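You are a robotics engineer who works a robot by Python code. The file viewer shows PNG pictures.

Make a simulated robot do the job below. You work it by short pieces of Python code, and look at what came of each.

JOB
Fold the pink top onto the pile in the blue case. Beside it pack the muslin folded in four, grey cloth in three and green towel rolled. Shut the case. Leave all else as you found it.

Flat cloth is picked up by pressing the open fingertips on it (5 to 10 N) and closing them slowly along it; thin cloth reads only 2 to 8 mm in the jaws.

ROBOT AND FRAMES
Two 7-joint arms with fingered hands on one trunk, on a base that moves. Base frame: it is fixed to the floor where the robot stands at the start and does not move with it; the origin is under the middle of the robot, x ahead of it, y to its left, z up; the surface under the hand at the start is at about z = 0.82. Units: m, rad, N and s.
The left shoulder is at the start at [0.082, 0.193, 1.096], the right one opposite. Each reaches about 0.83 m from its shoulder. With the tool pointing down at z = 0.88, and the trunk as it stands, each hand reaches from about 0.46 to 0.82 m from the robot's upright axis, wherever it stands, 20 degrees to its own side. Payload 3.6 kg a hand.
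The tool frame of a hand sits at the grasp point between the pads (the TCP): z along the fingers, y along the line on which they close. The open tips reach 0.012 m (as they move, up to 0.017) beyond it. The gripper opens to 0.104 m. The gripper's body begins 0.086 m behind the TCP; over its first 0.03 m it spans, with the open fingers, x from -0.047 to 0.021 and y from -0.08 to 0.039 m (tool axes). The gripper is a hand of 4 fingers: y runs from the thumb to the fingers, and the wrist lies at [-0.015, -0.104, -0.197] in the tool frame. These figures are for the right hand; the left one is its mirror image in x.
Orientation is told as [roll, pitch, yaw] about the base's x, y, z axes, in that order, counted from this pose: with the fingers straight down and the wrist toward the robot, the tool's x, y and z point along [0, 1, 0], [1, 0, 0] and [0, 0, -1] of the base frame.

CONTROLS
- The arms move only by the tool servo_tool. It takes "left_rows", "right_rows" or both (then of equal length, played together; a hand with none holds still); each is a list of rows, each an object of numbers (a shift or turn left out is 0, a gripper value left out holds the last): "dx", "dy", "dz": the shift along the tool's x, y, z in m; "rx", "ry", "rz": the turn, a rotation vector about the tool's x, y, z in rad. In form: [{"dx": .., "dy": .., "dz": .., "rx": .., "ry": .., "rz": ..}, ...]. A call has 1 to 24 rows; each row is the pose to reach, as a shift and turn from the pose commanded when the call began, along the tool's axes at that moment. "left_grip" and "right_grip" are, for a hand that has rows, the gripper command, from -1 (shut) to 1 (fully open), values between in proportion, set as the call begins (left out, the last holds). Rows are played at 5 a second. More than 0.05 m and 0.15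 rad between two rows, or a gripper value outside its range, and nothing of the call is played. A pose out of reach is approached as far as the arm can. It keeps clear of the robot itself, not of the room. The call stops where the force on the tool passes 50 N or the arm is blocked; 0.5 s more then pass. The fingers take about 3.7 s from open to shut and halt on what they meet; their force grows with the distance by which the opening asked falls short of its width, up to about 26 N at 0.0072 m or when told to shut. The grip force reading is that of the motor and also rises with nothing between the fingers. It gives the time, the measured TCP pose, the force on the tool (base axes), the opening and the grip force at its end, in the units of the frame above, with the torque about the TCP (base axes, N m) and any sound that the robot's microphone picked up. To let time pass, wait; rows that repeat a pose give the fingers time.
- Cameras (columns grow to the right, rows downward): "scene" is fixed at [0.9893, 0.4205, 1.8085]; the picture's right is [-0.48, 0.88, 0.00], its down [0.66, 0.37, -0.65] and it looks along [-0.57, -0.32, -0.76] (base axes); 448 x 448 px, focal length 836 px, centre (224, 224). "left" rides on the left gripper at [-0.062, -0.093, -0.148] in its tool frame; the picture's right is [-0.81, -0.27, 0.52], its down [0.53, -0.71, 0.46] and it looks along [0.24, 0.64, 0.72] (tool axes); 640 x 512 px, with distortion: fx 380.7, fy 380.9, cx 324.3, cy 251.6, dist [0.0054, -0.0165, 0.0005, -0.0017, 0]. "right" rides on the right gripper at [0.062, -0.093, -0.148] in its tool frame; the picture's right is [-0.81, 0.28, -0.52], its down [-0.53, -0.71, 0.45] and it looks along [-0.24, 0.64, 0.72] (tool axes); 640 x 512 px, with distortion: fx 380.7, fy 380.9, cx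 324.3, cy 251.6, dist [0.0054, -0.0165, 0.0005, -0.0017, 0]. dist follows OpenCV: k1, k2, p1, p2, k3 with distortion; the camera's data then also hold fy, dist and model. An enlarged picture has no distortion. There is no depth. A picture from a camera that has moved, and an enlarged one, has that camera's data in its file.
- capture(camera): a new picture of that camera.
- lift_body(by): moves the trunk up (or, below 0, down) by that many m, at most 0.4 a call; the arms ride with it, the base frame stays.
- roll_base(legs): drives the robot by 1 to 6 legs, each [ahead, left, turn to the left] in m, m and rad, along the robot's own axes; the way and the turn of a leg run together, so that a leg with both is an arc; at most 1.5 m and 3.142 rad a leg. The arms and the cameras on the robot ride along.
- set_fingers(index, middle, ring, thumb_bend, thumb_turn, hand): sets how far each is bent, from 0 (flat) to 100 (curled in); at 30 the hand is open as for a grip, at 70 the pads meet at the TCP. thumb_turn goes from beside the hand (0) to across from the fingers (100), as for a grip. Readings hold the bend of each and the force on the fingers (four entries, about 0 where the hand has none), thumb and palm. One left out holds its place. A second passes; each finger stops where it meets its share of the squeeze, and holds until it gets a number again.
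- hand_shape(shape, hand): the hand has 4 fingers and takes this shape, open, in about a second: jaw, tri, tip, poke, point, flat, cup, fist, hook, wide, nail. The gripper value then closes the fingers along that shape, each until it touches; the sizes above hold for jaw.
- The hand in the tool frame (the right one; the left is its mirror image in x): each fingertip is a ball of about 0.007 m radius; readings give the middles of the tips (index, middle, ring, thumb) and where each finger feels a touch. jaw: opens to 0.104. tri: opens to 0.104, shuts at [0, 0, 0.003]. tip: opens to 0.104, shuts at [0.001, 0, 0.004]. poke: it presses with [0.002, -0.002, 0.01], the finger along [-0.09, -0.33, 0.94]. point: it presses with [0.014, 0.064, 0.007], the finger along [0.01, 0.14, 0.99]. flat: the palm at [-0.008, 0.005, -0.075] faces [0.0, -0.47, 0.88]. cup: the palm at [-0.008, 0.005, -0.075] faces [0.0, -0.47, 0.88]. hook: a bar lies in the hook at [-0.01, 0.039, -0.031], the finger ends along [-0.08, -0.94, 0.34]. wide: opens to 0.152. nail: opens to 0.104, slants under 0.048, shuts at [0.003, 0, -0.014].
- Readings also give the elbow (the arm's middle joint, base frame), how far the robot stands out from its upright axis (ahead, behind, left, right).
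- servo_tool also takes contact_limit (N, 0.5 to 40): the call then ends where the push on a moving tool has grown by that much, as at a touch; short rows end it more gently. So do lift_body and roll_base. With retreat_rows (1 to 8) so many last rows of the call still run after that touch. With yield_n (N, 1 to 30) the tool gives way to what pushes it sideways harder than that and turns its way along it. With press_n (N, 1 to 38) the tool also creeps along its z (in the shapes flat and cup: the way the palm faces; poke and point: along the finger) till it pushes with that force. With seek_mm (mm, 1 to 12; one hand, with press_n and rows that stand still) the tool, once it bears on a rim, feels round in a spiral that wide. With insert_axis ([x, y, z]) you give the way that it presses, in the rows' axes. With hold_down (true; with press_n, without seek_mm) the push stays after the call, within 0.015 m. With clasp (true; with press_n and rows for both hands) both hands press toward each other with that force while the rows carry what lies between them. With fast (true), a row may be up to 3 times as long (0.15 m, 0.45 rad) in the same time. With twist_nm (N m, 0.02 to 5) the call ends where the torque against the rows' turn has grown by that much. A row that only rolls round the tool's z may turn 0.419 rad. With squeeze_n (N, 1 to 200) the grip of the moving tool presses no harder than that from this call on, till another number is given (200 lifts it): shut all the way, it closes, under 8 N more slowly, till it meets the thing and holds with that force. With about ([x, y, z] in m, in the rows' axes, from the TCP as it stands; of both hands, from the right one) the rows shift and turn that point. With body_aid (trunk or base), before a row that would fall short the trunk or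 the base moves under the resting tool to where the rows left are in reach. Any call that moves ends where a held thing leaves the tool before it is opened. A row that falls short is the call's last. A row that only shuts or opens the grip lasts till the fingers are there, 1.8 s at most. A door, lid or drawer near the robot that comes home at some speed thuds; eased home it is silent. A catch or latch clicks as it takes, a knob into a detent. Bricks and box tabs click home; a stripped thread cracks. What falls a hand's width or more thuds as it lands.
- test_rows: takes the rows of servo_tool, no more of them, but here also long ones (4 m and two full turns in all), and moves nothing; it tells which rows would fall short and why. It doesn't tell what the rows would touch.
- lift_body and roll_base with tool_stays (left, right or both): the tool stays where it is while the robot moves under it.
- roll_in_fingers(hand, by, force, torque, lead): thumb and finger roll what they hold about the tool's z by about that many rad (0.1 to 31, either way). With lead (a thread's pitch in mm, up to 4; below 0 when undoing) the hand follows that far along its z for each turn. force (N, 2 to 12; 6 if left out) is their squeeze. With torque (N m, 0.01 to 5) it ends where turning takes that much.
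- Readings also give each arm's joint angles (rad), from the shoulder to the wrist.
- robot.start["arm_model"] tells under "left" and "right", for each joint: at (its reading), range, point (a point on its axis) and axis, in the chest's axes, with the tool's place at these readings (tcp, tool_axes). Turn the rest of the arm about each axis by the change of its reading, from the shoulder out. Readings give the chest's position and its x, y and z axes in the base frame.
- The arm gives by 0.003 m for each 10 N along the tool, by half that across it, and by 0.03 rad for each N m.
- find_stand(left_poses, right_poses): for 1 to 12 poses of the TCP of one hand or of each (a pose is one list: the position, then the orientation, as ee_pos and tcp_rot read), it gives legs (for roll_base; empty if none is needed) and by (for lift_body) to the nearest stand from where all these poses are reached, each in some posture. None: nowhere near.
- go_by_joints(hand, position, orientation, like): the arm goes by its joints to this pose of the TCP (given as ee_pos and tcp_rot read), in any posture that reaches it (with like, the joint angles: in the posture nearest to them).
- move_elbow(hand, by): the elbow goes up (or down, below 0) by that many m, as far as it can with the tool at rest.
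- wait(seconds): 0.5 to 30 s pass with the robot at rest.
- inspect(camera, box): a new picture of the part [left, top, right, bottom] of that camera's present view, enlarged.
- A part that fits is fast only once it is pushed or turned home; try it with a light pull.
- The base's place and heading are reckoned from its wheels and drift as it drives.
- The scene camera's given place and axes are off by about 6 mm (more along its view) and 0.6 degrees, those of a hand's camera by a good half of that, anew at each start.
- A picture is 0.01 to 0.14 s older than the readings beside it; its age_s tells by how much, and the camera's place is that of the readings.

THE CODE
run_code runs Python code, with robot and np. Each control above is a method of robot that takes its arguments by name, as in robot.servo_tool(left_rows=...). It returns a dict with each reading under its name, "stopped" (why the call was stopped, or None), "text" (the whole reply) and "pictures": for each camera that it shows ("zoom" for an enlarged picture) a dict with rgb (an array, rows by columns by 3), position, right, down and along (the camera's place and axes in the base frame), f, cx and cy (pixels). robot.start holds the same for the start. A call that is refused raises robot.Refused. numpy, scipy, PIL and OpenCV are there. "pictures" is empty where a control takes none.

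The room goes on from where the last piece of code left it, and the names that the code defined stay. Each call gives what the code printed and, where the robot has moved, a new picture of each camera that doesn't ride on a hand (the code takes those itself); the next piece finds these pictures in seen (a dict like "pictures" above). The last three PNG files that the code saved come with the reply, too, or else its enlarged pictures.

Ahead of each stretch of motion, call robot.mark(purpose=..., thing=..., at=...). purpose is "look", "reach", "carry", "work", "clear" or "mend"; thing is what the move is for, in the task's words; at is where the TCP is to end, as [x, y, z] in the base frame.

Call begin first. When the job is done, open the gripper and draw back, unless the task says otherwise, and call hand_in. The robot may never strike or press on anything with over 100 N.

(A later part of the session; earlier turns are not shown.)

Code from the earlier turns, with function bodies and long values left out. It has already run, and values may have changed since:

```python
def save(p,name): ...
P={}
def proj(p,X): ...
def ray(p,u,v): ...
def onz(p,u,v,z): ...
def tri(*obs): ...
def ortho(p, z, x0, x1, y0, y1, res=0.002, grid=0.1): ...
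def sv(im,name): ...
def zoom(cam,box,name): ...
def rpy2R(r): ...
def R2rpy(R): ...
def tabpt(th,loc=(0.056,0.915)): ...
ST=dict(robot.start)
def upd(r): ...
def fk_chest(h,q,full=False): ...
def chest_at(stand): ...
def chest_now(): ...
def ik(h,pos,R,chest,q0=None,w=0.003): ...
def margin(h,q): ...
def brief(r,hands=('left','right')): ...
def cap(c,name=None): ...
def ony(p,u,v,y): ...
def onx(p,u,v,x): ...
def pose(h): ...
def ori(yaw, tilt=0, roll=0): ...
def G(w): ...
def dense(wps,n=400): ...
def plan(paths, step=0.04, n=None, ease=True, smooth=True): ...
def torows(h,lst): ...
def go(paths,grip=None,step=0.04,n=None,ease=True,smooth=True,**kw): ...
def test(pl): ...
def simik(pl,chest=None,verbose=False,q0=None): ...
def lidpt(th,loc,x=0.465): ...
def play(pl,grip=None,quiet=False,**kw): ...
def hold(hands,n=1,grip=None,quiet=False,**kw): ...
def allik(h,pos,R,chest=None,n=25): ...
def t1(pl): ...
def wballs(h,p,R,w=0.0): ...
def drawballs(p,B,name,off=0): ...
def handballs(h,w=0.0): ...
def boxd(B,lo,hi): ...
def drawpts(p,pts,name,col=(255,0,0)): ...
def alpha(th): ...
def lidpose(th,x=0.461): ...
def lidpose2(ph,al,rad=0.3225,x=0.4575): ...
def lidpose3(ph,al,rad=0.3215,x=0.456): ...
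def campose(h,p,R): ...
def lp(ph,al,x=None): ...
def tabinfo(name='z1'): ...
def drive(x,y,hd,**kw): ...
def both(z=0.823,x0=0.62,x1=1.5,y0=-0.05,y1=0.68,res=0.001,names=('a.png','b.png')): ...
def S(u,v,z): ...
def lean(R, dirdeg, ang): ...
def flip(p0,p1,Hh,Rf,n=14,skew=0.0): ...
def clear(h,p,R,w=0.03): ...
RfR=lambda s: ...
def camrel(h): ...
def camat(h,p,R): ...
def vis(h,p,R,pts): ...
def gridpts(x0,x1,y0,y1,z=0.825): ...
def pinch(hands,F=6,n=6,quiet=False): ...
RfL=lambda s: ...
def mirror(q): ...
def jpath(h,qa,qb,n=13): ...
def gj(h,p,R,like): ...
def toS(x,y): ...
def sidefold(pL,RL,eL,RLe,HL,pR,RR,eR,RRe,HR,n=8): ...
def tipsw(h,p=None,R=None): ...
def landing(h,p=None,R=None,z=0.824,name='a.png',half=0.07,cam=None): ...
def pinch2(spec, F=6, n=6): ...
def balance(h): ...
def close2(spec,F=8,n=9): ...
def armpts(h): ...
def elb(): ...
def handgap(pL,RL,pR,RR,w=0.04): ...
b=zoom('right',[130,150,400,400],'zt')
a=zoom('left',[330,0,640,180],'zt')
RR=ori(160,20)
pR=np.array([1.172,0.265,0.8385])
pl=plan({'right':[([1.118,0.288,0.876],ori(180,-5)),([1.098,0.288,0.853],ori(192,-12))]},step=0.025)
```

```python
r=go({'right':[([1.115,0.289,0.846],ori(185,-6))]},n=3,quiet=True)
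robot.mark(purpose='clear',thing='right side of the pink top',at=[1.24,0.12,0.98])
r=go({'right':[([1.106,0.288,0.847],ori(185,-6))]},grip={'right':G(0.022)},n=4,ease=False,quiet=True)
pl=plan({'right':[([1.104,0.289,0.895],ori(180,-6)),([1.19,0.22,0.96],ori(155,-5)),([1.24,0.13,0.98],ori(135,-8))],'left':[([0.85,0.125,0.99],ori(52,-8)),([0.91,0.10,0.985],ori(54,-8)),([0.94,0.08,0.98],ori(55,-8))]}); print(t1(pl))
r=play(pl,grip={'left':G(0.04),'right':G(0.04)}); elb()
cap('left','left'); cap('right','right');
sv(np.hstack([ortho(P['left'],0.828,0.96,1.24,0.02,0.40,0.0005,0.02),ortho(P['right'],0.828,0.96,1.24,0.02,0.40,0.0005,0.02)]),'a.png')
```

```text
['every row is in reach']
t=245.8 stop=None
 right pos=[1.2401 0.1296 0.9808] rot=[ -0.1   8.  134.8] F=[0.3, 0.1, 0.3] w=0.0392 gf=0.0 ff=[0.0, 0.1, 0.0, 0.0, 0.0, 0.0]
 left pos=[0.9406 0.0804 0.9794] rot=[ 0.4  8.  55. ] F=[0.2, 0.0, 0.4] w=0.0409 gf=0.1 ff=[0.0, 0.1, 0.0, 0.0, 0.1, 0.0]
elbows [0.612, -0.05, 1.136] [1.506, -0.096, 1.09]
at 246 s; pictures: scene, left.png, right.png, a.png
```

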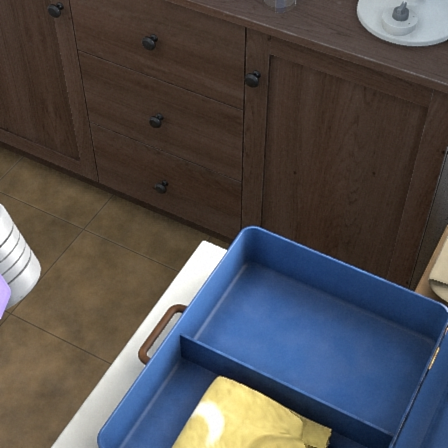

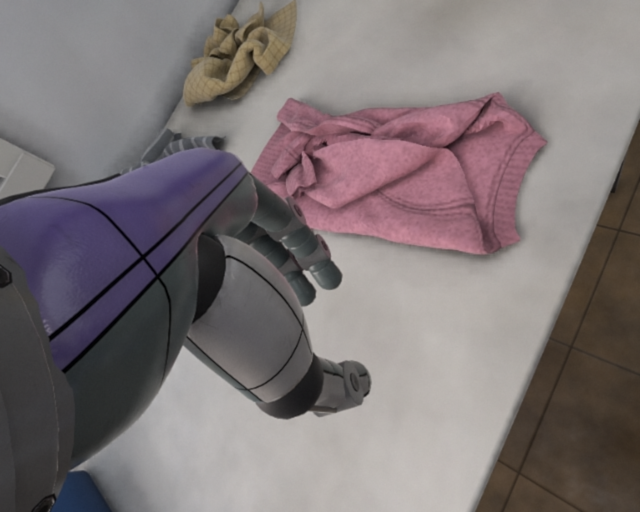

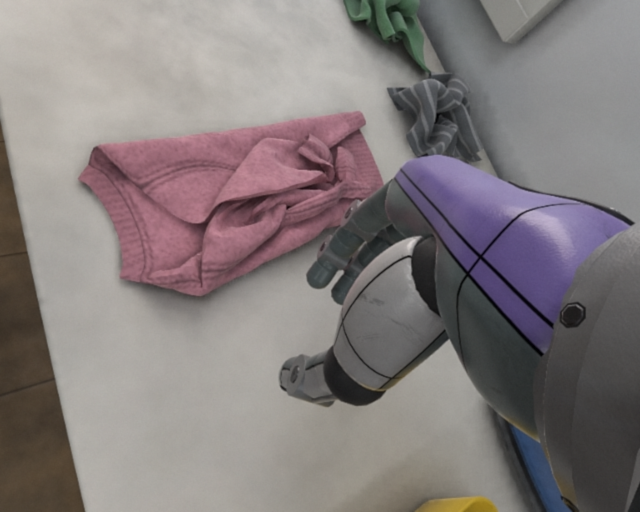

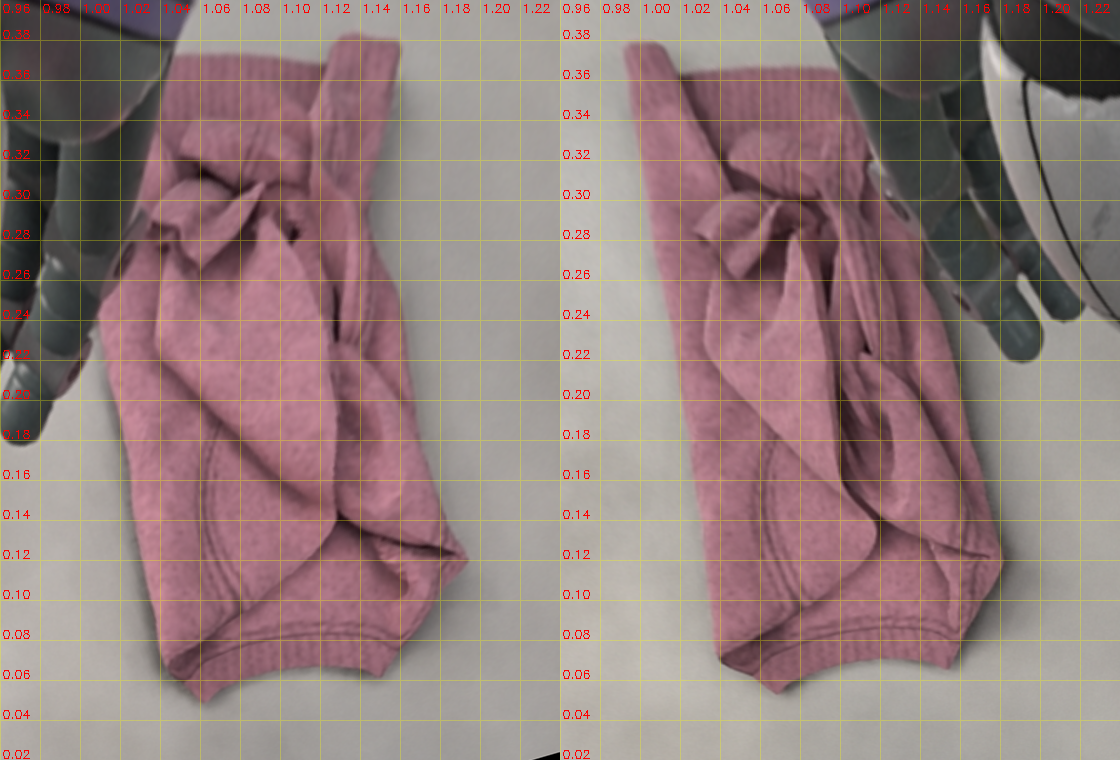

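```python
SO=np.array([1.107,0.07]); SU=np.array([0.99,0.139]); SV=np.array([-0.139,0.99])
RL=lean(ori(66,2.5),-24,6); RR=lean(ori(127,2.5),217,6)
pL=np.array([1.052,0.088,0.834]); pR=np.array([1.157,0.105,0.834])
print(handgap(pL,RL,pR,RR), tipsw('left',pL,RL),tipsw('right',pR,RR))
ap=plan({'left':[(pL+[-0.012,-0.002,0.065],RL),(pL+[0,0,0.022],RL)],'right':[(pR+[0.012,0,0.065],RR),(pR+[0,0,0.022],RR)]})
hf=sidefold(pL,RL,S(-0.054,0.25,0.868),lean(ori(60,-6),-24,6),0.07,pR,RR,S(0.056,0.25,0.868),lean(ori(134,-6),217,6),0.07,n=12)
tt=t1({h:ap[h]+[({'left':pL,'right':pR}[h],{'left':RL,'right':RR}[h])]+hf[h] for h in ap}); print(tt)
if tt==['every row is in reach']:
    robot.mark(purpose='reach',thing='shoulders of the pink top',at=[float(x) for x in pL])
    r=play(ap); elb()
    sv(np.hstack([landing('left',pL,z=0.825),landing('right',pR,z=0.825)]),'a.png')
```

```text
0.033 [[1.0687 0.1105 0.8318]
 [1.054  0.1168 0.8315]
 [1.0386 0.1235 0.8328]
 [1.0412 0.0628 0.8295]] [[1.1361 0.1227 0.8318]
 [1.1496 0.1339 0.8303]
 [1.1613 0.1433 0.8324]
 [1.1735 0.0826 0.8295]]
['every row is in reach']
t=247.5 stop=None
 left pos=[1.0527 0.0881 0.8565] rot=[-6.  -2.3 66.6] F=[0.6, 0.2, 0.2] w=0.0409 gf=0.0 ff=[0.0, 0.0, 0.1, 0.0, 0.1, 0.0]
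 right pos=[1.1568 0.1044 0.8553] rot=[  6.   -2.3 126.8] F=[0.3, -0.2, 0.6] w=0.0392 gf=0.1 ff=[0.0, 0.0, 0.0, 0.1, 0.1, 0.0]
elbows [0.69, 0.03, 1.084] [1.509, -0.097, 1.044]
at 248 s; pictures: scene, zt.png, a.png
```

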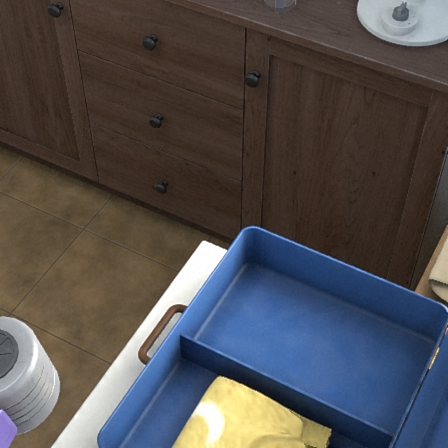

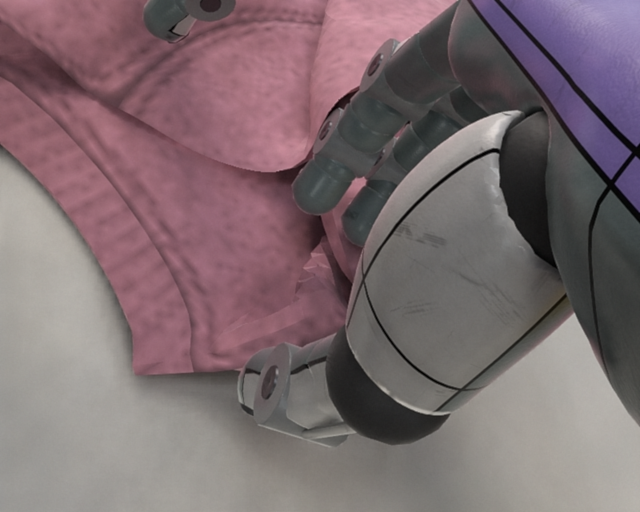

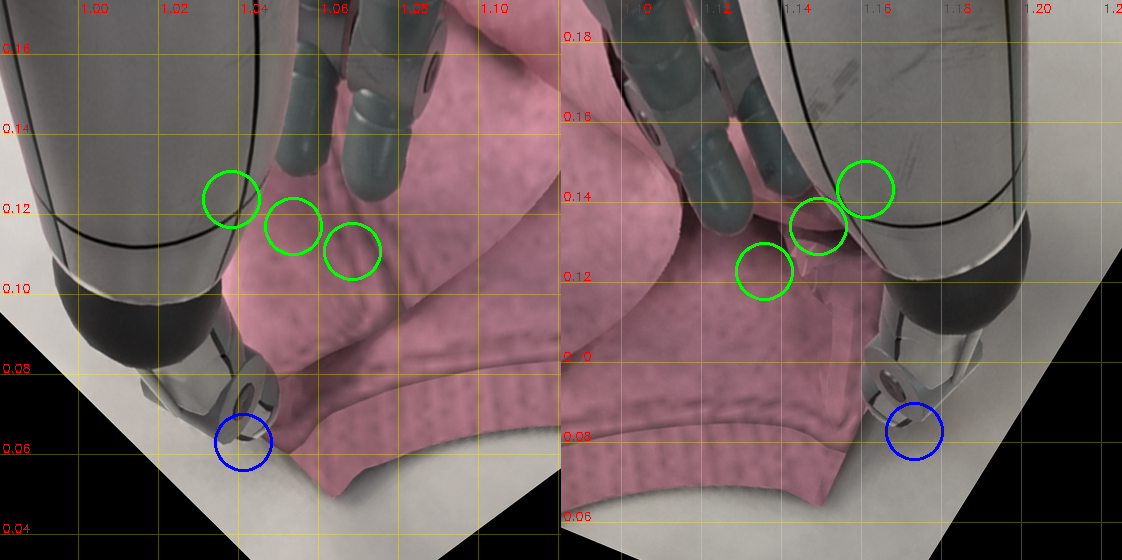

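```python
import time, inspect as _i
print(ST.keys())
pl_=cap('left','l.png'); pr_=cap('right','r.png')
```

```text
dict_keys(['stopped', 'text', 't', 'left_ee_pos', 'left_tcp_rot', 'left_force', 'left_ft_torque', 'left_gripper_width', 'left_gripper_force', 'left_shape', 'left_bend', 'left_finger forces', 'left_fingertips', 'left_joint angles', 'left_elbow', 'right_ee_pos', 'right_tcp_rot', 'right_force', 'right_ft_torque', 'right_gripper_width', 'right_gripper_force', 'right_shape', 'right_bend', 'right_finger forces', 'right_fingertips', 'right_joint angles', 'right_elbow', 'trunk travel left (down, up)', 'robot x, y, heading', 'stands out', 'chest position', 'chest axes', 'pictures', 'arm_model', 'cut short', "left joints allow a turn about the tool's z of", 'left_mean force', 'left_touch', 'right_mean force', "right joints allow a turn about the tool's z of", 'right_touch', 'stopped in row 5 (right hand)', 'stopped in row 6 (right hand)', 'the right forearm leant on something, up to 24 N', 'stops so far', 'stopped in row 7 (right hand)'])
at 249 s; pictures: l.png.png, r.png.png
```

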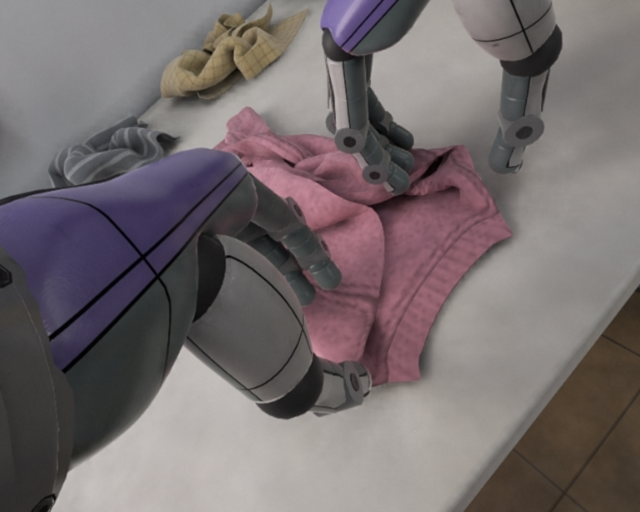

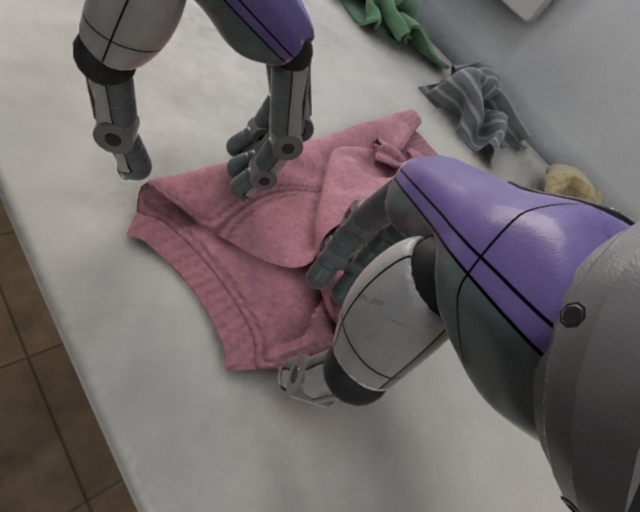

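```python
robot.mark(purpose='reach',thing='pink top',at=[1.052,0.088,0.834])
pR=np.array([1.154,0.108,0.834]); pL=np.array([1.052,0.088,0.834])
r=go({'left':[(pL+[0,0,0.004],RL)],'right':[(pR+[0,0,0.004],RR)]},n=2)
r=hold(['left','right'],3,press_n=8)
print(balance('left'),balance('right'))
r=close2({'left':0.008,'right':0.008})
pl_=cap('left','l'); pr_=cap('right','r')
```

```text
t=250.1 stop=None
 left pos=[1.0518 0.088  0.8377] rot=[-6.3 -2.7 66.1] F=[0.2, 0.4, 0.8] w=0.0409 gf=0.1 ff=[0.0, 0.1, 0.1, 0.0, 0.0, 0.0]
 right pos=[1.1545 0.1081 0.8388] rot=[  6.   -2.3 126.8] F=[0.3, 0.2, 0.9] w=0.0392 gf=0.0 ff=[0.0, 0.0, 0.0, 0.1, 0.0, 0.1]
t=251.2 stop=None
 left pos=[1.0526 0.089  0.8341] rot=[-6.2 -3.1 66.1] F=[-0.5, 0.3, 6.2] w=0.0409 gf=0.0 ff=[0.1, 0.0, 0.1, 0.0, 0.0, 0.0]
 right pos=[1.1536 0.1083 0.8351] rot=[  5.6  -2.8 126.8] F=[1.1, 0.8, 5.3] w=0.0407 gf=0.0 ff=[0.1, 0.0, 0.0, 0.0, 0.0, 0.0]
(array([ 0.0227, -0.0005]), array([-0.5,  0.3,  6.2]), array([0.05, 0.13, 0.04])) (array([-0.0077,  0.0009]), array([1.1, 0.8, 5.3]), array([ 0.03, -0.03,  0.01]))
t=253.6 stop=None
 left pos=[1.056  0.0952 0.8346] rot=[-6.3 -3.1 66.1] F=[0.4, 0.3, 7.3] w=0.0000 gf=25.8 ff=[0.0, 0.0, 0.0, 0.0, 0.1, 0.0]
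 right pos=[1.1478 0.1145 0.8342] rot=[  5.6  -2.7 126.9] F=[-0.4, 0.9, 5.5] w=0.0000 gf=25.3 ff=[0.1, 0.0, 0.0, 0.0, 0.1, 0.0]
at 254 s; pictures: scene, l.png, r.png
```

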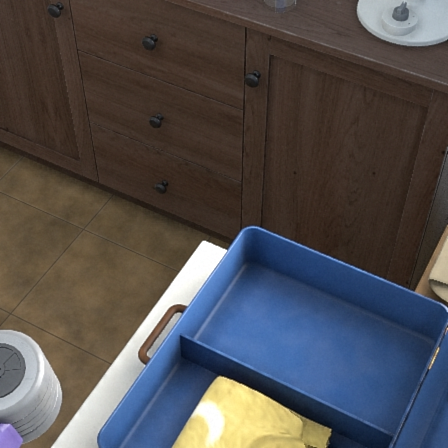

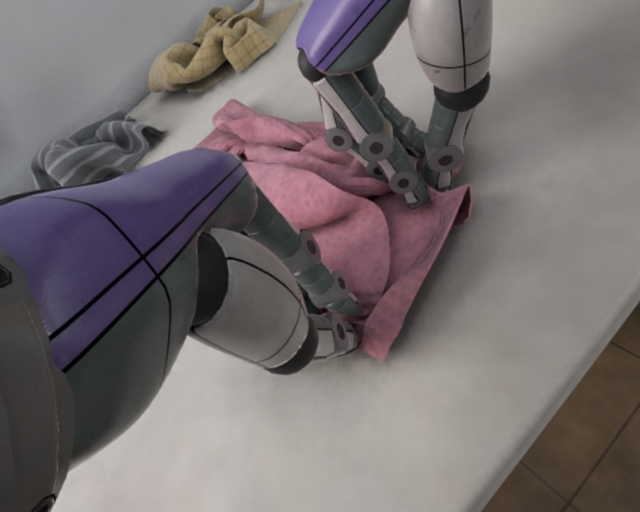

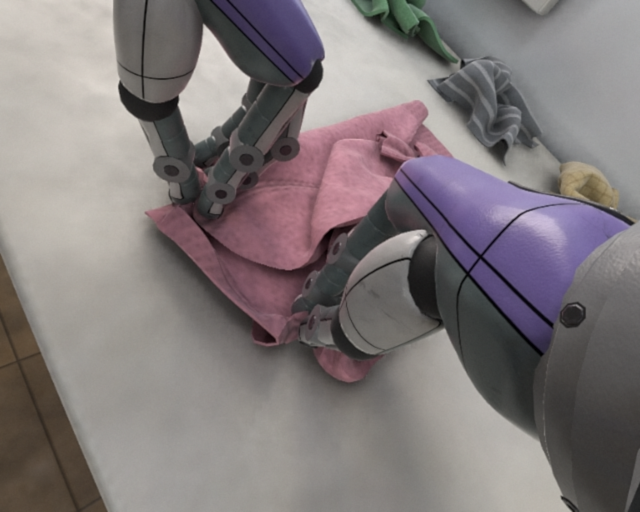

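```python
(p0L,R0L),(p0R,R0R)=pose('left'),pose('right')
eL=S(-0.054,0.25,0.868); eR=S(0.056,0.25,0.868)
RLe=lean(ori(60,-6),-24,6); RRe=lean(ori(134,-6),217,6)
pl=sidefold(p0L,R0L,eL,RLe,0.07,p0R,R0R,eR,RRe,0.07,n=12)
print(type(pl), eL,eR)
try:
    for k in pl: 
        print(k,[np.round(x[0],3).tolist() for x in pl[k]])
except Exception as e: print(e, pl)
```

```text
<class 'dict'> [1.0188 0.31   0.868 ] [1.1277 0.3253 0.868 ]
left [[1.054, 0.105, 0.854], [1.052, 0.119, 0.873], [1.049, 0.137, 0.891], [1.045, 0.157, 0.905], [1.041, 0.179, 0.915], [1.037, 0.203, 0.921], [1.033, 0.226, 0.923], [1.029, 0.248, 0.919], [1.026, 0.269, 0.911], [1.023, 0.286, 0.899], [1.021, 0.3, 0.885], [1.019, 0.31, 0.868]]
right [[1.147, 0.124, 0.854], [1.146, 0.138, 0.873], [1.144, 0.155, 0.89], [1.142, 0.175, 0.905], [1.14, 0.197, 0.915], [1.138, 0.22, 0.921], [1.136, 0.243, 0.922], [1.133, 0.265, 0.919], [1.132, 0.285, 0.911], [1.13, 0.302, 0.899], [1.129, 0.315, 0.885], [1.128, 0.325, 0.868]]
at 254 s; pictures: none, as the robot has not moved
```

```python
robot.mark(purpose='work',thing='pink top',at=eL.tolist())
r=play(pl)
print(elb())
pl_=cap('left','l'); pr_=cap('right','r')
```

```text
t=256.9 stop=None
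 left pos=[1.0187 0.3098 0.8631] rot=[-6.1  5.7 59.5] F=[2.3, 0.5, 0.1] w=0.0000 gf=25.9 ff=[0.1, 0.1, 0.1, 0.1, 0.0, 0.0]
 right pos=[1.1286 0.3252 0.8639] rot=[  6.3   5.3 134.5] F=[-1.4, -0.3, 0.3] w=0.0000 gf=26.3 ff=[0.0, 0.0, 0.0, 0.0, 0.0, 0.0]
  !! left off by 0.005
  !! right off by 0.004
elbows [0.738, 0.053, 1.071] [1.365, 0.043, 1.046]
None
at 257 s; pictures: scene, l.png, r.png
```

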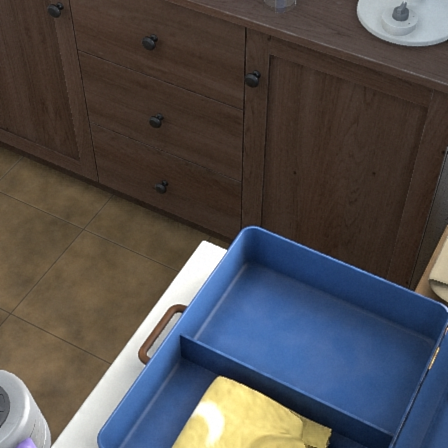

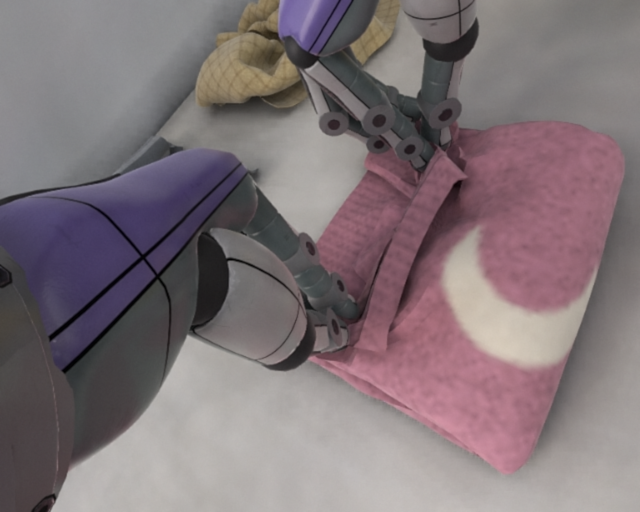

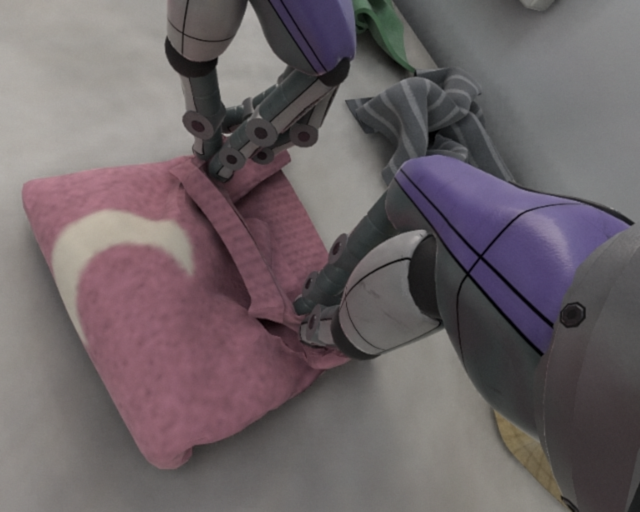

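```python
pl_=cap('left'); pr_=cap('right')
a=ortho(pl_,0.84,0.92,1.25,0.12,0.45,res=0.0006,grid=0.05); b=ortho(pr_,0.84,0.92,1.25,0.12,0.45,res=0.0006,grid=0.05)
sv(a,'a'); sv(b,'b')
print(pose('left')[0],pose('right')[0], ST['t'])
```

```text
Traceback (most recent call last):
  File "code119", line 4, in <module>
    sv(a,'a'); sv(b,'b')
    ~~^^^^^^^
  File "code2", line 47, in sv
    def sv(im,name): Image.fromarray(im).save(name)
                     ~~~~~~~~~~~~~~~~~~~~~~~~^^^^^^
ValueError: unknown file extension:
at 260 s; pictures: none, as the robot has not moved
```

```python
sv(a,'a.png'); sv(b,'b.png')
print(pose('left')[0],pose('right')[0], ST['t'])
```

```text
[1.0187 0.3098 0.8631] [1.1286 0.3252 0.8639] 256.9
at 260 s; pictures: a.png, b.png
```

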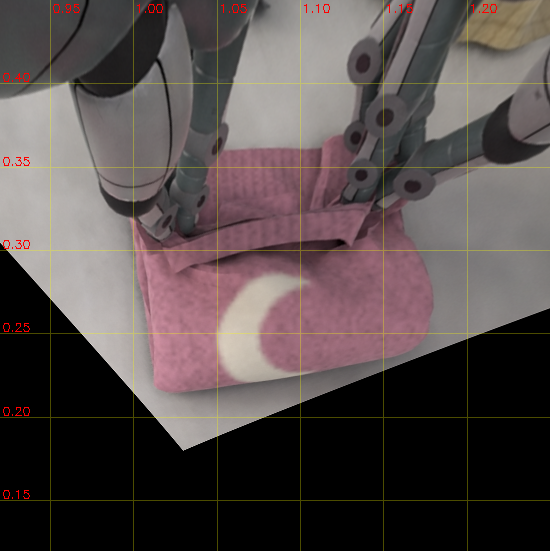

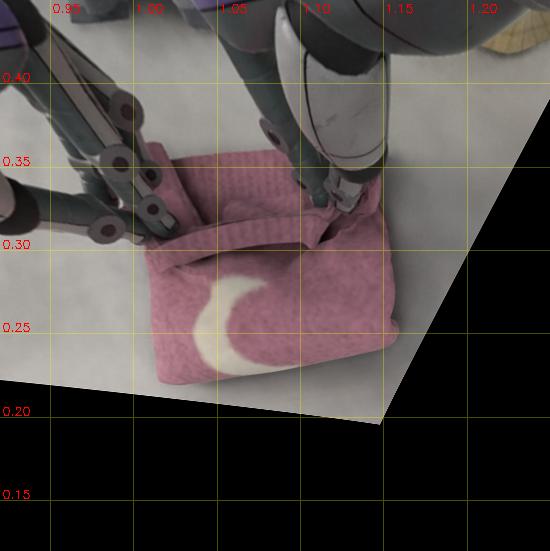

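```python
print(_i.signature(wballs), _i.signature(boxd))
B=wballs('left',np.array([0,0,0.]),ori(90,0),0.04)
print(type(B), len(B)); 
try: print(np.round(B[0],3), np.round(B[1],3))
except Exception as e: print(B)
print(tri((pl_,480,226),(pr_,192,277)))
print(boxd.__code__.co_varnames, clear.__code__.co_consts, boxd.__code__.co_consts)
```

```text
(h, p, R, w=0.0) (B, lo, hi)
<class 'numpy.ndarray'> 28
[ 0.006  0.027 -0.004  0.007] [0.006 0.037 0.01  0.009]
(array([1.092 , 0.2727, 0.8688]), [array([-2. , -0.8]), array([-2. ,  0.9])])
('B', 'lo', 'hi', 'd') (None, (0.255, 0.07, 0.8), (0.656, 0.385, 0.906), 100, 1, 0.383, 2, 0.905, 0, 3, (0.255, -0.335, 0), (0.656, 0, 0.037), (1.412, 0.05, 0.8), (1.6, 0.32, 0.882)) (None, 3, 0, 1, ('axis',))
at 260 s; pictures: none, as the robot has not moved
```

```python
CW={'L':((0.255,0.07,0.8),(0.266,0.385,0.906)),'R':((0.644,0.07,0.8),(0.656,0.385,0.906)),'F':((0.255,0.07,0.8),(0.656,0.081,0.906)),'B':((0.255,0.371,0.8),(0.656,0.385,0.906)),'D':((0.453,0.07,0.8),(0.465,0.385,0.906))}
def walls(h,p,R,w=0.03):
    B=wballs(h,np.array(p,float),R,w)
    d={k:round(float(boxd(B,*v)),3) for k,v in CW.items()}
    d['lid']=round(float(clear(h,np.array(p,float),R,w)[1]),3)
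    return d
for yw in [15,20,25,30]:
  for tl in [15,25,35]:
    for du in [0.04,0.045]:
        RL_=ori(90-yw,tl); RR_=ori(90+yw,tl)
        pl0=np.array([0.552-du,0.165,0.885]); pr0=np.array([0.552+du,0.165,0.885])
        print(yw,tl,du,'gap',np.round(handgap(pl0,RL_,pr0,RR_,0.06),3),walls('left',pl0,RL_,0.04),walls('right',pr0,RR_,0.04))
print(np.round(ori(90,25),2))
print(np.round(tipsw('left'),4))
```

```text
Traceback (most recent call last):
  File "code122", line 13, in <module>
    print(yw,tl,du,'gap',np.round(handgap(pl0,RL_,pr0,RR_,0.06),3),walls('left',pl0,RL_,0.04),walls('right',pr0,RR_,0.04))
                                                                   ~~~~~^^^^^^^^^^^^^^^^^^^^^
  File "code122", line 5, in walls
    d={k:round(float(boxd(B,*v)),3) for k,v in CW.items()}
               ~~~~~^^^^^^^^^^^^
TypeError: only length-1 arrays can be converted to Python scalars
at 260 s; pictures: none, as the robot has not moved
```

```python
def walls(h,p,R,w=0.03):
    B=wballs(h,np.array(p,float),R,w)
    d={k:round(float(np.min(boxd(B,*v))),3) for k,v in CW.items()}
    d['lid']=round(float(clear(h,np.array(p,float),R,w)[1]),3)
    return d
for yw in [15,20,25,30]:
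  for tl in [15,25,35]:
    for du in [0.045]:
        RL_=ori(90-yw,tl); RR_=ori(90+yw,tl)
        pl0=np.array([0.552-du,0.165,0.885]); pr0=np.array([0.552+du,0.165,0.885])
        print(yw,tl,du,'gap',np.round(handgap(pl0,RL_,pr0,RR_,0.06),3),walls('left',pl0,RL_,0.04),walls('right',pr0,RR_,0.04))
print(np.round(ori(90,25),2))
print(np.round(tipsw('left'),4))
print(np.round(wballs('right',np.zeros(3),np.eye(3),0.04),3))
```

```text
15 15 0.045 gap -0.005 {'L': 0.194, 'R': 0.11, 'F': 0.032, 'B': 0.157, 'D': 0.015, 'lid': 0.169} {'L': 0.303, 'R': 0.02, 'F': 0.032, 'B': 0.157, 'D': 0.105, 'lid': 0.169}
15 25 0.045 gap 0.006 {'L': 0.18, 'R': 0.113, 'F': 0.018, 'B': 0.163, 'D': 0.015, 'lid': 0.176} {'L': 0.306, 'R': 0.02, 'F': 0.018, 'B': 0.163, 'D': 0.108, 'lid': 0.176}
15 35 0.045 gap 0.013 {'L': 0.17, 'R': 0.116, 'F': 0.004, 'B': 0.169, 'D': 0.012, 'lid': 0.181} {'L': 0.307, 'R': 0.016, 'F': 0.004, 'B': 0.169, 'D': 0.111, 'lid': 0.181}
20 15 0.045 gap 0.021 {'L': 0.185, 'R': 0.108, 'F': 0.033, 'B': 0.156, 'D': 0.018, 'lid': 0.168} {'L': 0.301, 'R': 0.022, 'F': 0.033, 'B': 0.156, 'D': 0.103, 'lid': 0.168}
20 25 0.045 gap 0.03 {'L': 0.169, 'R': 0.111, 'F': 0.02, 'B': 0.162, 'D': 0.014, 'lid': 0.174} {'L': 0.304, 'R': 0.019, 'F': 0.02, 'B': 0.162, 'D': 0.106, 'lid': 0.174}
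20 35 0.045 gap 0.036 {'L': 0.156, 'R': 0.114, 'F': 0.006, 'B': 0.167, 'D': 0.007, 'lid': 0.179} {'L': 0.307, 'R': 0.011, 'F': 0.006, 'B': 0.167, 'D': 0.109, 'lid': 0.179}
25 15 0.045 gap 0.019 {'L': 0.177, 'R': 0.105, 'F': 0.035, 'B': 0.154, 'D': 0.014, 'lid': 0.166} {'L': 0.298, 'R': 0.019, 'F': 0.035, 'B': 0.154, 'D': 0.101, 'lid': 0.166}
25 25 0.045 gap 0.026 {'L': 0.158, 'R': 0.11, 'F': 0.021, 'B': 0.161, 'D': 0.01, 'lid': 0.173} {'L': 0.302, 'R': 0.015, 'F': 0.021, 'B': 0.161, 'D': 0.105, 'lid': 0.173}
25 35 0.045 gap 0.033 {'L': 0.142, 'R': 0.112, 'F': 0.008, 'B': 0.166, 'D': 0.003, 'lid': 0.178} {'L': 0.306, 'R': 0.006, 'F': 0.008, 'B': 0.166, 'D': 0.107, 'lid': 0.178}
30 15 0.045 gap 0.014 {'L': 0.169, 'R': 0.103, 'F': 0.036, 'B': 0.153, 'D': 0.011, 'lid': 0.165} {'L': 0.296, 'R': 0.016, 'F': 0.036, 'B': 0.153, 'D': 0.098, 'lid': 0.165}
30 25 0.045 gap 0.022 {'L': 0.147, 'R': 0.108, 'F': 0.023, 'B': 0.16, 'D': 0.006, 'lid': 0.172} {'L': 0.3, 'R': 0.011, 'F': 0.023, 'B': 0.16, 'D': 0.103, 'lid': 0.172}
30 35 0.045 gap 0.03 {'L': 0.127, 'R': 0.111, 'F': 0.01, 'B': 0.165, 'D': 0.001, 'lid': 0.177} {'L': 0.305, 'R': 0.003, 'F': 0.01, 'B': 0.165, 'D': 0.106, 'lid': 0.177}
[[-1.    0.    0.  ]
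 [ 0.    0.91  0.42]
 [ 0.    0.42 -0.91]]
[[1.0293 0.3106 0.8581]
 [1.0131 0.323  0.8579]
 [0.9953 0.3241 0.8601]
 [1.0157 0.3072 0.8617]]
[[ 0.006  0.027  0.004  0.007]
 [ 0.006  0.037 -0.01   0.009]
 [ 0.009  0.043 -0.031  0.011]
 [ 0.012  0.029 -0.055  0.01 ]
 [ 0.012  0.014 -0.08   0.013]
 [-0.011  0.027  0.004  0.007]
 [-0.011  0.037 -0.01   0.009]
 [-0.011  0.043 -0.031  0.011]
 [-0.011  0.029 -0.055  0.01 ]
 [-0.011  0.014 -0.08   0.013]
 [-0.027  0.027  0.     0.007]
 [-0.027  0.037 -0.014  0.009]
 [-0.03   0.043 -0.035  0.011]
 [-0.034  0.029 -0.059  0.01 ]
 [-0.034  0.014 -0.084  0.013]
 [ 0.    -0.028  0.003  0.007]
 [ 0.    -0.031 -0.014  0.011]
 [ 0.    -0.033 -0.042  0.012]
 [ 0.    -0.039 -0.072  0.016]
 [-0.028 -0.008 -0.105  0.02 ]
 [-0.028 -0.035 -0.122  0.022]
 [-0.02  -0.06  -0.145  0.025]
 [ 0.002 -0.008 -0.105  0.02 ]
 [ 0.002 -0.035 -0.122  0.022]
 [ 0.001 -0.06  -0.145  0.025]
 [-0.015 -0.085 -0.17   0.036]
 [-0.015 -0.104 -0.197  0.04 ]
 [ 0.062 -0.097 -0.155  0.022]]
at 260 s; pictures: none, as the robot has not moved
```

```python
robot.mark(purpose='clear',thing='pink top',at=[1.02,0.32,0.90])
(p0L,R0L),(p0R,R0R)=pose('left'),pose('right')
sv3=np.array([-0.139,0.99,0])
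g={'left':G(0.03),'right':G(0.03)}
r=go({'left':[(p0L+sv3*0.014+[0,0,0.003],R0L)],'right':[(p0R+sv3*0.014+[0,0,0.003],R0R)]},grip=g,n=5)
FO=np.array([1.087,0.230,0]); fa=np.radians(9.5); FU=np.array([np.cos(fa),np.sin(fa),0]); FV=np.array([-np.sin(fa),np.cos(fa),0])
def Fp(u,v,z): return FO+FU*u+FV*v+np.array([0,0,z])
RLg=ori(79.5,25); RRg=ori(119.5,25)
robot.mark(purpose='reach',thing='pink top',at=Fp(-0.045,0.0,0.89).tolist())
(p0L,R0L),(p0R,R0R)=pose('left'),pose('right')
g={'left':G(0.06),'right':G(0.06)}
pl=plan({'left':[(p0L+[0,0,0.035],R0L),(Fp(-0.052,0.0,0.90),RLg)],'right':[(p0R+[0,0,0.035],R0R),(Fp(0.052,0.0,0.90),RRg)]},step=0.03)
print(t1(pl))
r=play(pl,grip={'left':G(0.04),'right':G(0.04)})
elb()
pl_=cap('left','l'); pr_=cap('right','r')
```

```text
t=261.7 stop=None
 left pos=[1.0167 0.3239 0.8663] rot=[-6.   5.7 59.5] F=[-0.1, 0.4, 0.4] w=0.0308 gf=0.0 ff=[0.1, 0.0, 0.0, 0.1, 0.0, 0.0]
 right pos=[1.1267 0.3395 0.8668] rot=[  6.3   5.3 134.5] F=[0.6, -0.1, 0.5] w=0.0297 gf=0.1 ff=[0.0, 0.1, 0.1, 0.0, 0.1, 0.0]
['every row is in reach']
t=264.2 stop=None
 left pos=[1.0354 0.2212 0.9003] rot=[ -0.3 -25.1  79.7] F=[0.0, 0.8, 0.0] w=0.0392 gf=0.0 ff=[0.0, 0.1, 0.0, 0.0, 0.0, 0.0]
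 right pos=[1.1387 0.2381 0.9002] rot=[  0.1 -25.2 119.6] F=[-0.1, 0.5, 0.6] w=0.0387 gf=0.0 ff=[0.0, 0.0, 0.0, 0.0, 0.0, 0.0]
elbows [0.701, 0.037, 1.075] [1.486, -0.061, 1.024]
at 264 s; pictures: scene, l.png, r.png
```

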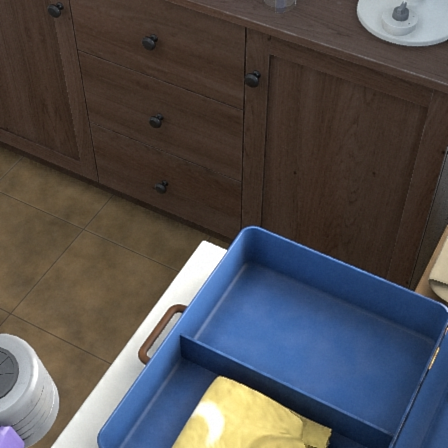

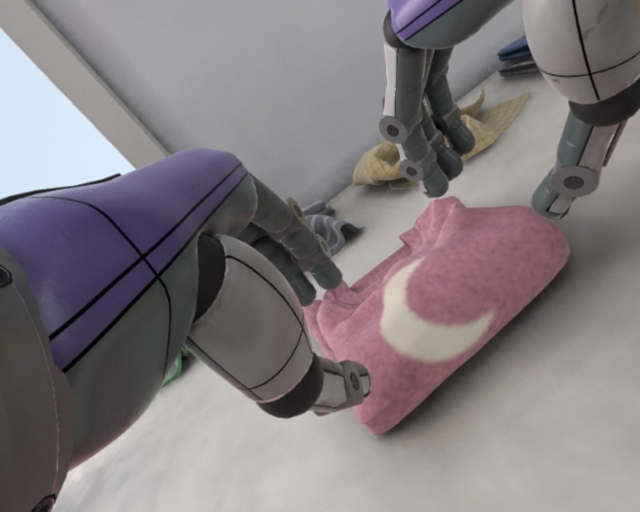

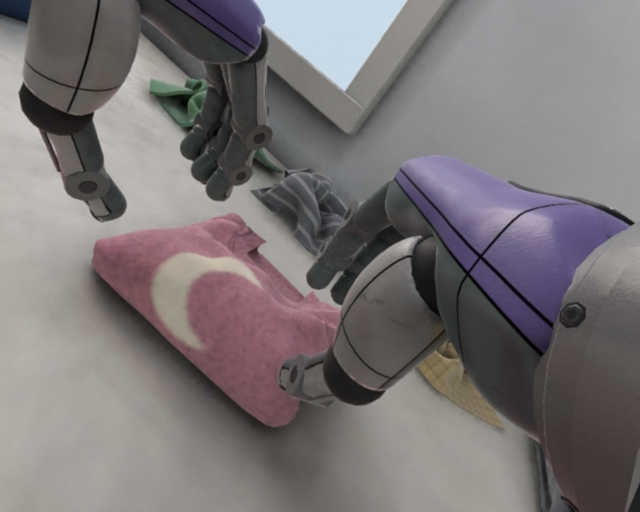

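```python
print(tri((pl_,421,259),(pr_,259,286)))
print(tri((pl_,493,310),(pr_,201,347)))
print(tri((pl_,378,433),(pr_,94,265)))
print(tri((pl_,568,255),(pr_,280,424)))
for z in [0.825,0.835]:
    print(z,[np.round(onz(pl_,u,v,z),3) for u,v in [(385,432),(440,385),(500,333),(565,268)]])
    print(z,[np.round(onz(pr_,u,v,z),3) for u,v in [(97,272),(150,322),(210,376),(268,424)]])
a=zoom('left',[280,150,600,470],'a.png'); b=zoom('right',[60,150,380,470],'b.png')
```

```text
(array([1.0945, 0.2574, 0.8747]), [array([0.1, 0.2]), array([ 0.2, -0.2])])
(array([1.1043, 0.216 , 0.8528]), [array([-0.9, -0.9]), array([-0.9,  0.9])])
(array([1.0148, 0.2245, 0.82  ]), [array([-0.6, -0.7]), array([-0.7,  0.6])])
(array([1.1573, 0.2328, 0.8404]), [array([-4.1, -3.7]), array([-3.9,  4.3])])
0.825 [array([1.02 , 0.217, 0.825]), array([1.06 , 0.222, 0.825]), array([1.104, 0.227, 0.825]), array([1.157, 0.238, 0.825])]
0.825 [array([1.024, 0.22 , 0.825]), array([1.066, 0.227, 0.825]), array([1.112, 0.235, 0.825]), array([1.153, 0.246, 0.825])]
0.835 [array([1.023, 0.208, 0.835]), array([1.06 , 0.213, 0.835]), array([1.102, 0.218, 0.835]), array([1.152, 0.228, 0.835])]
0.835 [array([1.032, 0.211, 0.835]), array([1.072, 0.218, 0.835]), array([1.114, 0.226, 0.835]), array([1.153, 0.236, 0.835])]
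at 264 s; pictures: a.png.png, b.png.png
```

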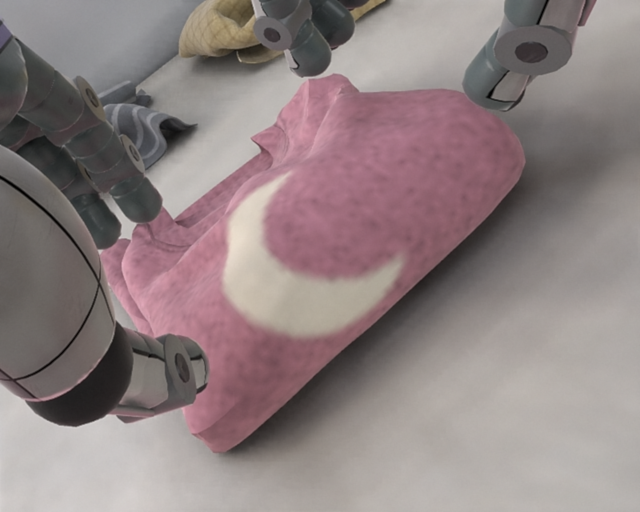

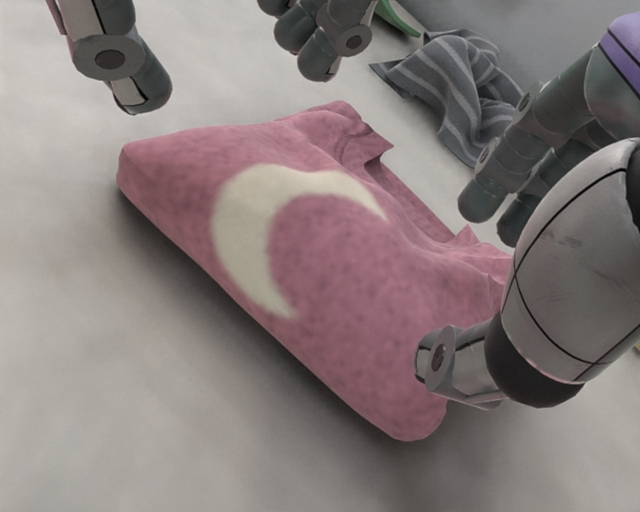

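```python
print(ST['left_fingertips'], ST['right_fingertips'])
FO=np.array([1.087,0.216,0])
RLg=ori(79.5,40); RRg=ori(119.5,40)
for h,u,R_ in [('left',-0.046,RLg),('right',0.046,RRg)]:
    for (v,z,w) in [(0.010,0.861,0.066),(0.017,0.839,0.0)]:
        B=wballs(h,Fp(u,v,z),R_,w); i=np.argmin(B[:,2]-B[:,3]); print(h,w,i,np.round(B[i],3),'thumb',np.round(B[15,:3],3),'idx',np.round(B[0,:3],3),'ring',np.round(B[10,:3],3))
print(handgap(Fp(-0.046,0.01,0.86),RLg,Fp(0.046,0.01,0.86),RRg,0.066))
pl=plan({'left':[(Fp(-0.047,-0.003,0.875),RLg),(Fp(-0.047,0.010,0.861),RLg),(Fp(-0.046,0.017,0.839),RLg)],'right':[(Fp(0.047,-0.003,0.875),RRg),(Fp(0.047,0.01,0.861),RRg),(Fp(0.046,0.017,0.839),RRg)]},step=0.02)
print(t1(pl)); print(simik(pl,verbose=True))
```

```text
[[-0.0053, 0.027, 0.0049], [0.0103, 0.0266, 0.0043], [0.0265, 0.0277, -0.0002], [-0.0002, -0.0277, 0.0031]] [[0.0054, 0.0276, 0.0042], [-0.0115, 0.0269, 0.0041], [-0.0284, 0.0271, -0.0005], [-0.0001, -0.0275, 0.0024]]
left 0.066 15 [1.035 0.189 0.832 0.007] thumb [1.035 0.189 0.832] idx [1.052 0.25  0.884] ring [1.019 0.253 0.887]
left 0.0 15 [1.038 0.221 0.832 0.007] thumb [1.038 0.221 0.832] idx [1.046 0.232 0.84 ] ring [1.013 0.235 0.843]
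right 0.066 15 [1.145 0.208 0.832 0.007] thumb [1.145 0.208 0.832] idx [1.109 0.259 0.884] ring [1.139 0.273 0.887]
right 0.0 15 [1.132 0.237 0.832 0.007] thumb [1.132 0.237 0.832] idx [1.12  0.244 0.84 ] ring [1.15  0.258 0.843]
0.04
['every row is in reach']
[1.037 0.216 0.9  ] [ 2.28  0.57 -1.75  2.24  0.42 -1.43  1.68] 0.0 0.0 [0.7  0.04 1.07]
[1.04  0.21  0.897] [ 2.26  0.56 -1.78  2.28  0.33 -1.47  1.72] 0.0 0.0 [0.71 0.04 1.06]
[1.041 0.207 0.891] [ 2.23  0.55 -1.81  2.3   0.22 -1.51  1.75] 0.0 0.0 [0.71 0.04 1.06]
[1.041 0.206 0.884] [ 2.2   0.54 -1.85  2.31  0.11 -1.54  1.78] 0.0 0.0 [0.71 0.04 1.05]
[1.041 0.205 0.876] [ 2.17  0.53 -1.89  2.31  0.   -1.57  1.81] 0.0 0.0 [0.71 0.04 1.03]
[1.039 0.215 0.865] [ 2.15  0.54 -1.91  2.26 -0.04 -1.53  1.82] 0.0 0.0 [0.71 0.04 1.03]
[1.039 0.223 0.849] [ 2.12  0.53 -1.94  2.22 -0.08 -1.5   1.84] 0.0 0.0 [0.71 0.04 1.02]
[1.039 0.225 0.839] [ 2.1   0.53 -1.95  2.2  -0.11 -1.49  1.85] 0.0 0.0 [0.71 0.04 1.01]
left max err 0.000 at 4/8 q end [ 2.1   0.53 -1.95  2.2  -0.11 -1.49  1.85] elbow [0.71 0.04 1.01]
[1.138 0.232 0.9  ] [ 1.99  1.07 -1.42  2.21  0.63 -0.77  0.98] 0.0 0.0 [ 1.49 -0.07  1.02]
[1.138 0.226 0.896] [ 1.92  1.09 -1.4   2.25  0.51 -0.74  1.05] 0.0 0.0 [ 1.5  -0.08  1.01]
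[1.137 0.222 0.891] [ 1.85  1.11 -1.38  2.28  0.37 -0.72  1.13] 0.0 0.0 [ 1.5  -0.08  1.  ]
[1.136 0.221 0.884] [ 1.76  1.12 -1.35  2.29  0.22 -0.69  1.2 ] 0.0 0.0 [ 1.5  -0.09  0.99]
[1.134 0.221 0.876] [ 1.67  1.12 -1.31  2.29  0.07 -0.66  1.28] 0.0 0.0 [ 1.5  -0.1   0.98]
[1.132 0.231 0.865] [ 1.63  1.09 -1.31  2.24  0.01 -0.63  1.3 ] 0.0 0.0 [ 1.49 -0.09  0.97]
[1.13  0.239 0.849] [ 1.6   1.06 -1.31  2.19 -0.04 -0.61  1.32] 0.0 0.0 [ 1.49 -0.09  0.96]
[1.13  0.24  0.839] [ 1.57  1.04 -1.3   2.17 -0.08 -0.59  1.33] 0.0 0.0 [ 1.49 -0.09  0.95]
right max err 0.000 at 4/8 q end [ 1.57  1.04 -1.3   2.17 -0.08 -0.59  1.33] elbow [ 1.49 -0.09  0.95]
None
at 264 s; pictures: scene
```

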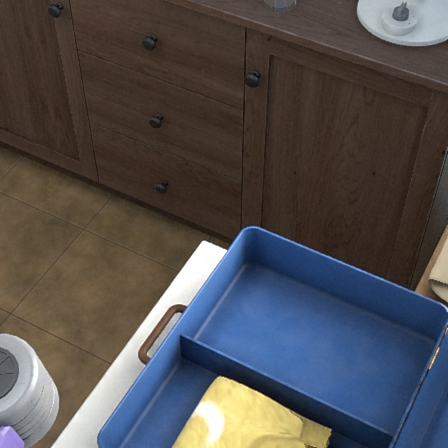

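```python
robot.mark(purpose='reach',thing='pink top',at=Fp(-0.046,0.017,0.839).tolist())
r=go({'left':[(Fp(-0.047,-0.003,0.878),RLg),(Fp(-0.047,0.010,0.861),RLg)],'right':[(Fp(0.047,-0.003,0.878),RRg),(Fp(0.047,0.01,0.861),RRg)]},grip={'left':G(0.066),'right':G(0.066)},n=7)
elb()
pl_=cap('left','l'); pr_=cap('right','r')
```

```text
t=266.0 stop=None
 left pos=[1.0389 0.2188 0.8603] rot=[  0.7 -39.8  79.1] F=[-0.3, 0.6, 0.1] w=0.0649 gf=0.1 ff=[0.0, 0.0, 0.0, 0.1, 0.1, 0.1]
 right pos=[1.1312 0.2338 0.8609] rot=[  0.2 -39.7 119.3] F=[0.3, 0.4, 1.0] w=0.0653 gf=0.0 ff=[0.0, 0.1, 0.1, 0.0, 0.0, 0.0]
elbows [0.712, 0.043, 1.03] [1.492, -0.09, 0.965]
at 266 s; pictures: scene, l.png, r.png
```

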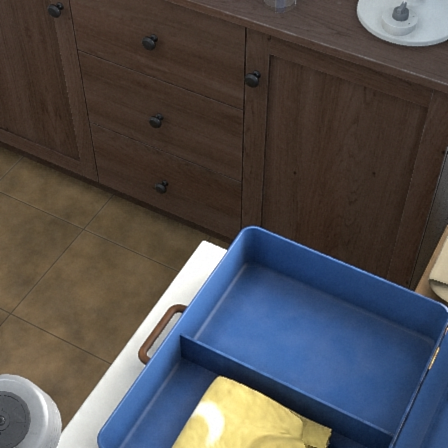

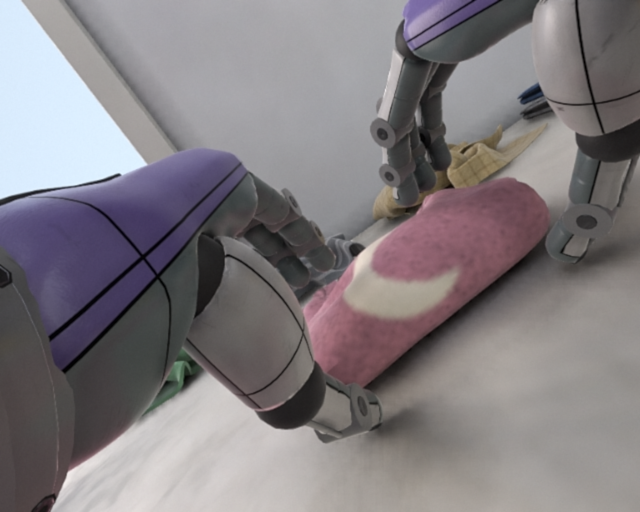

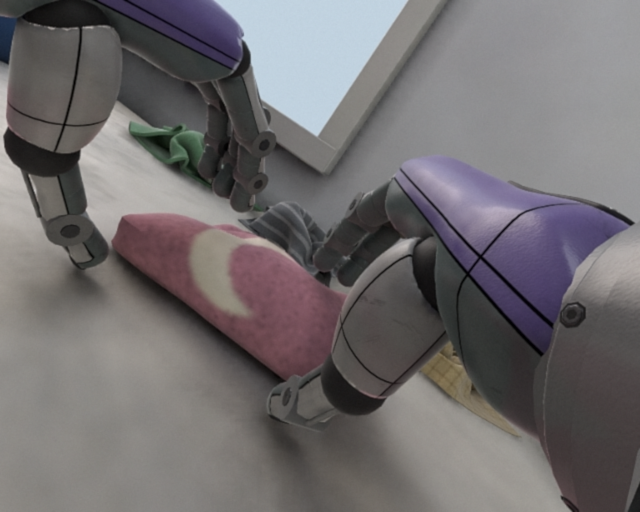

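```python
N=13
vs=np.interp(np.arange(1,N+1),[0,4,N],[0.010,0.024,0.027]); zs=np.interp(np.arange(1,N+1),[0,1,N],[0.861,0.861,0.839])
pl={'left':[(Fp(-0.046,v,z),RLg) for v,z in zip(vs,zs)],'right':[(Fp(0.045,v,z),RRg) for v,z in zip(vs,zs)]}
r=play(pl,grip={'left':-1,'right':-1})
elb()
pl_=cap('left','l'); pr_=cap('right','r')
```

```text
t=269.1 stop=None
 left pos=[1.0371 0.2342 0.8425] rot=[ -0.5 -40.2  79.9] F=[1.1, -0.5, 5.4] w=0.0000 gf=25.8 ff=[0.0, 0.0, 0.1, 0.0, 0.0, 0.0]
 right pos=[1.1266 0.2491 0.8418] rot=[ -0.5 -40.4 119.8] F=[-1.5, -0.5, 6.0] w=0.0000 gf=25.9 ff=[0.1, 0.0, 0.0, 0.1, 0.1, 0.0]
elbows [0.711, 0.041, 1.02] [1.4829, -0.081, 0.952]
at 270 s; pictures: scene, l.png, r.png
```

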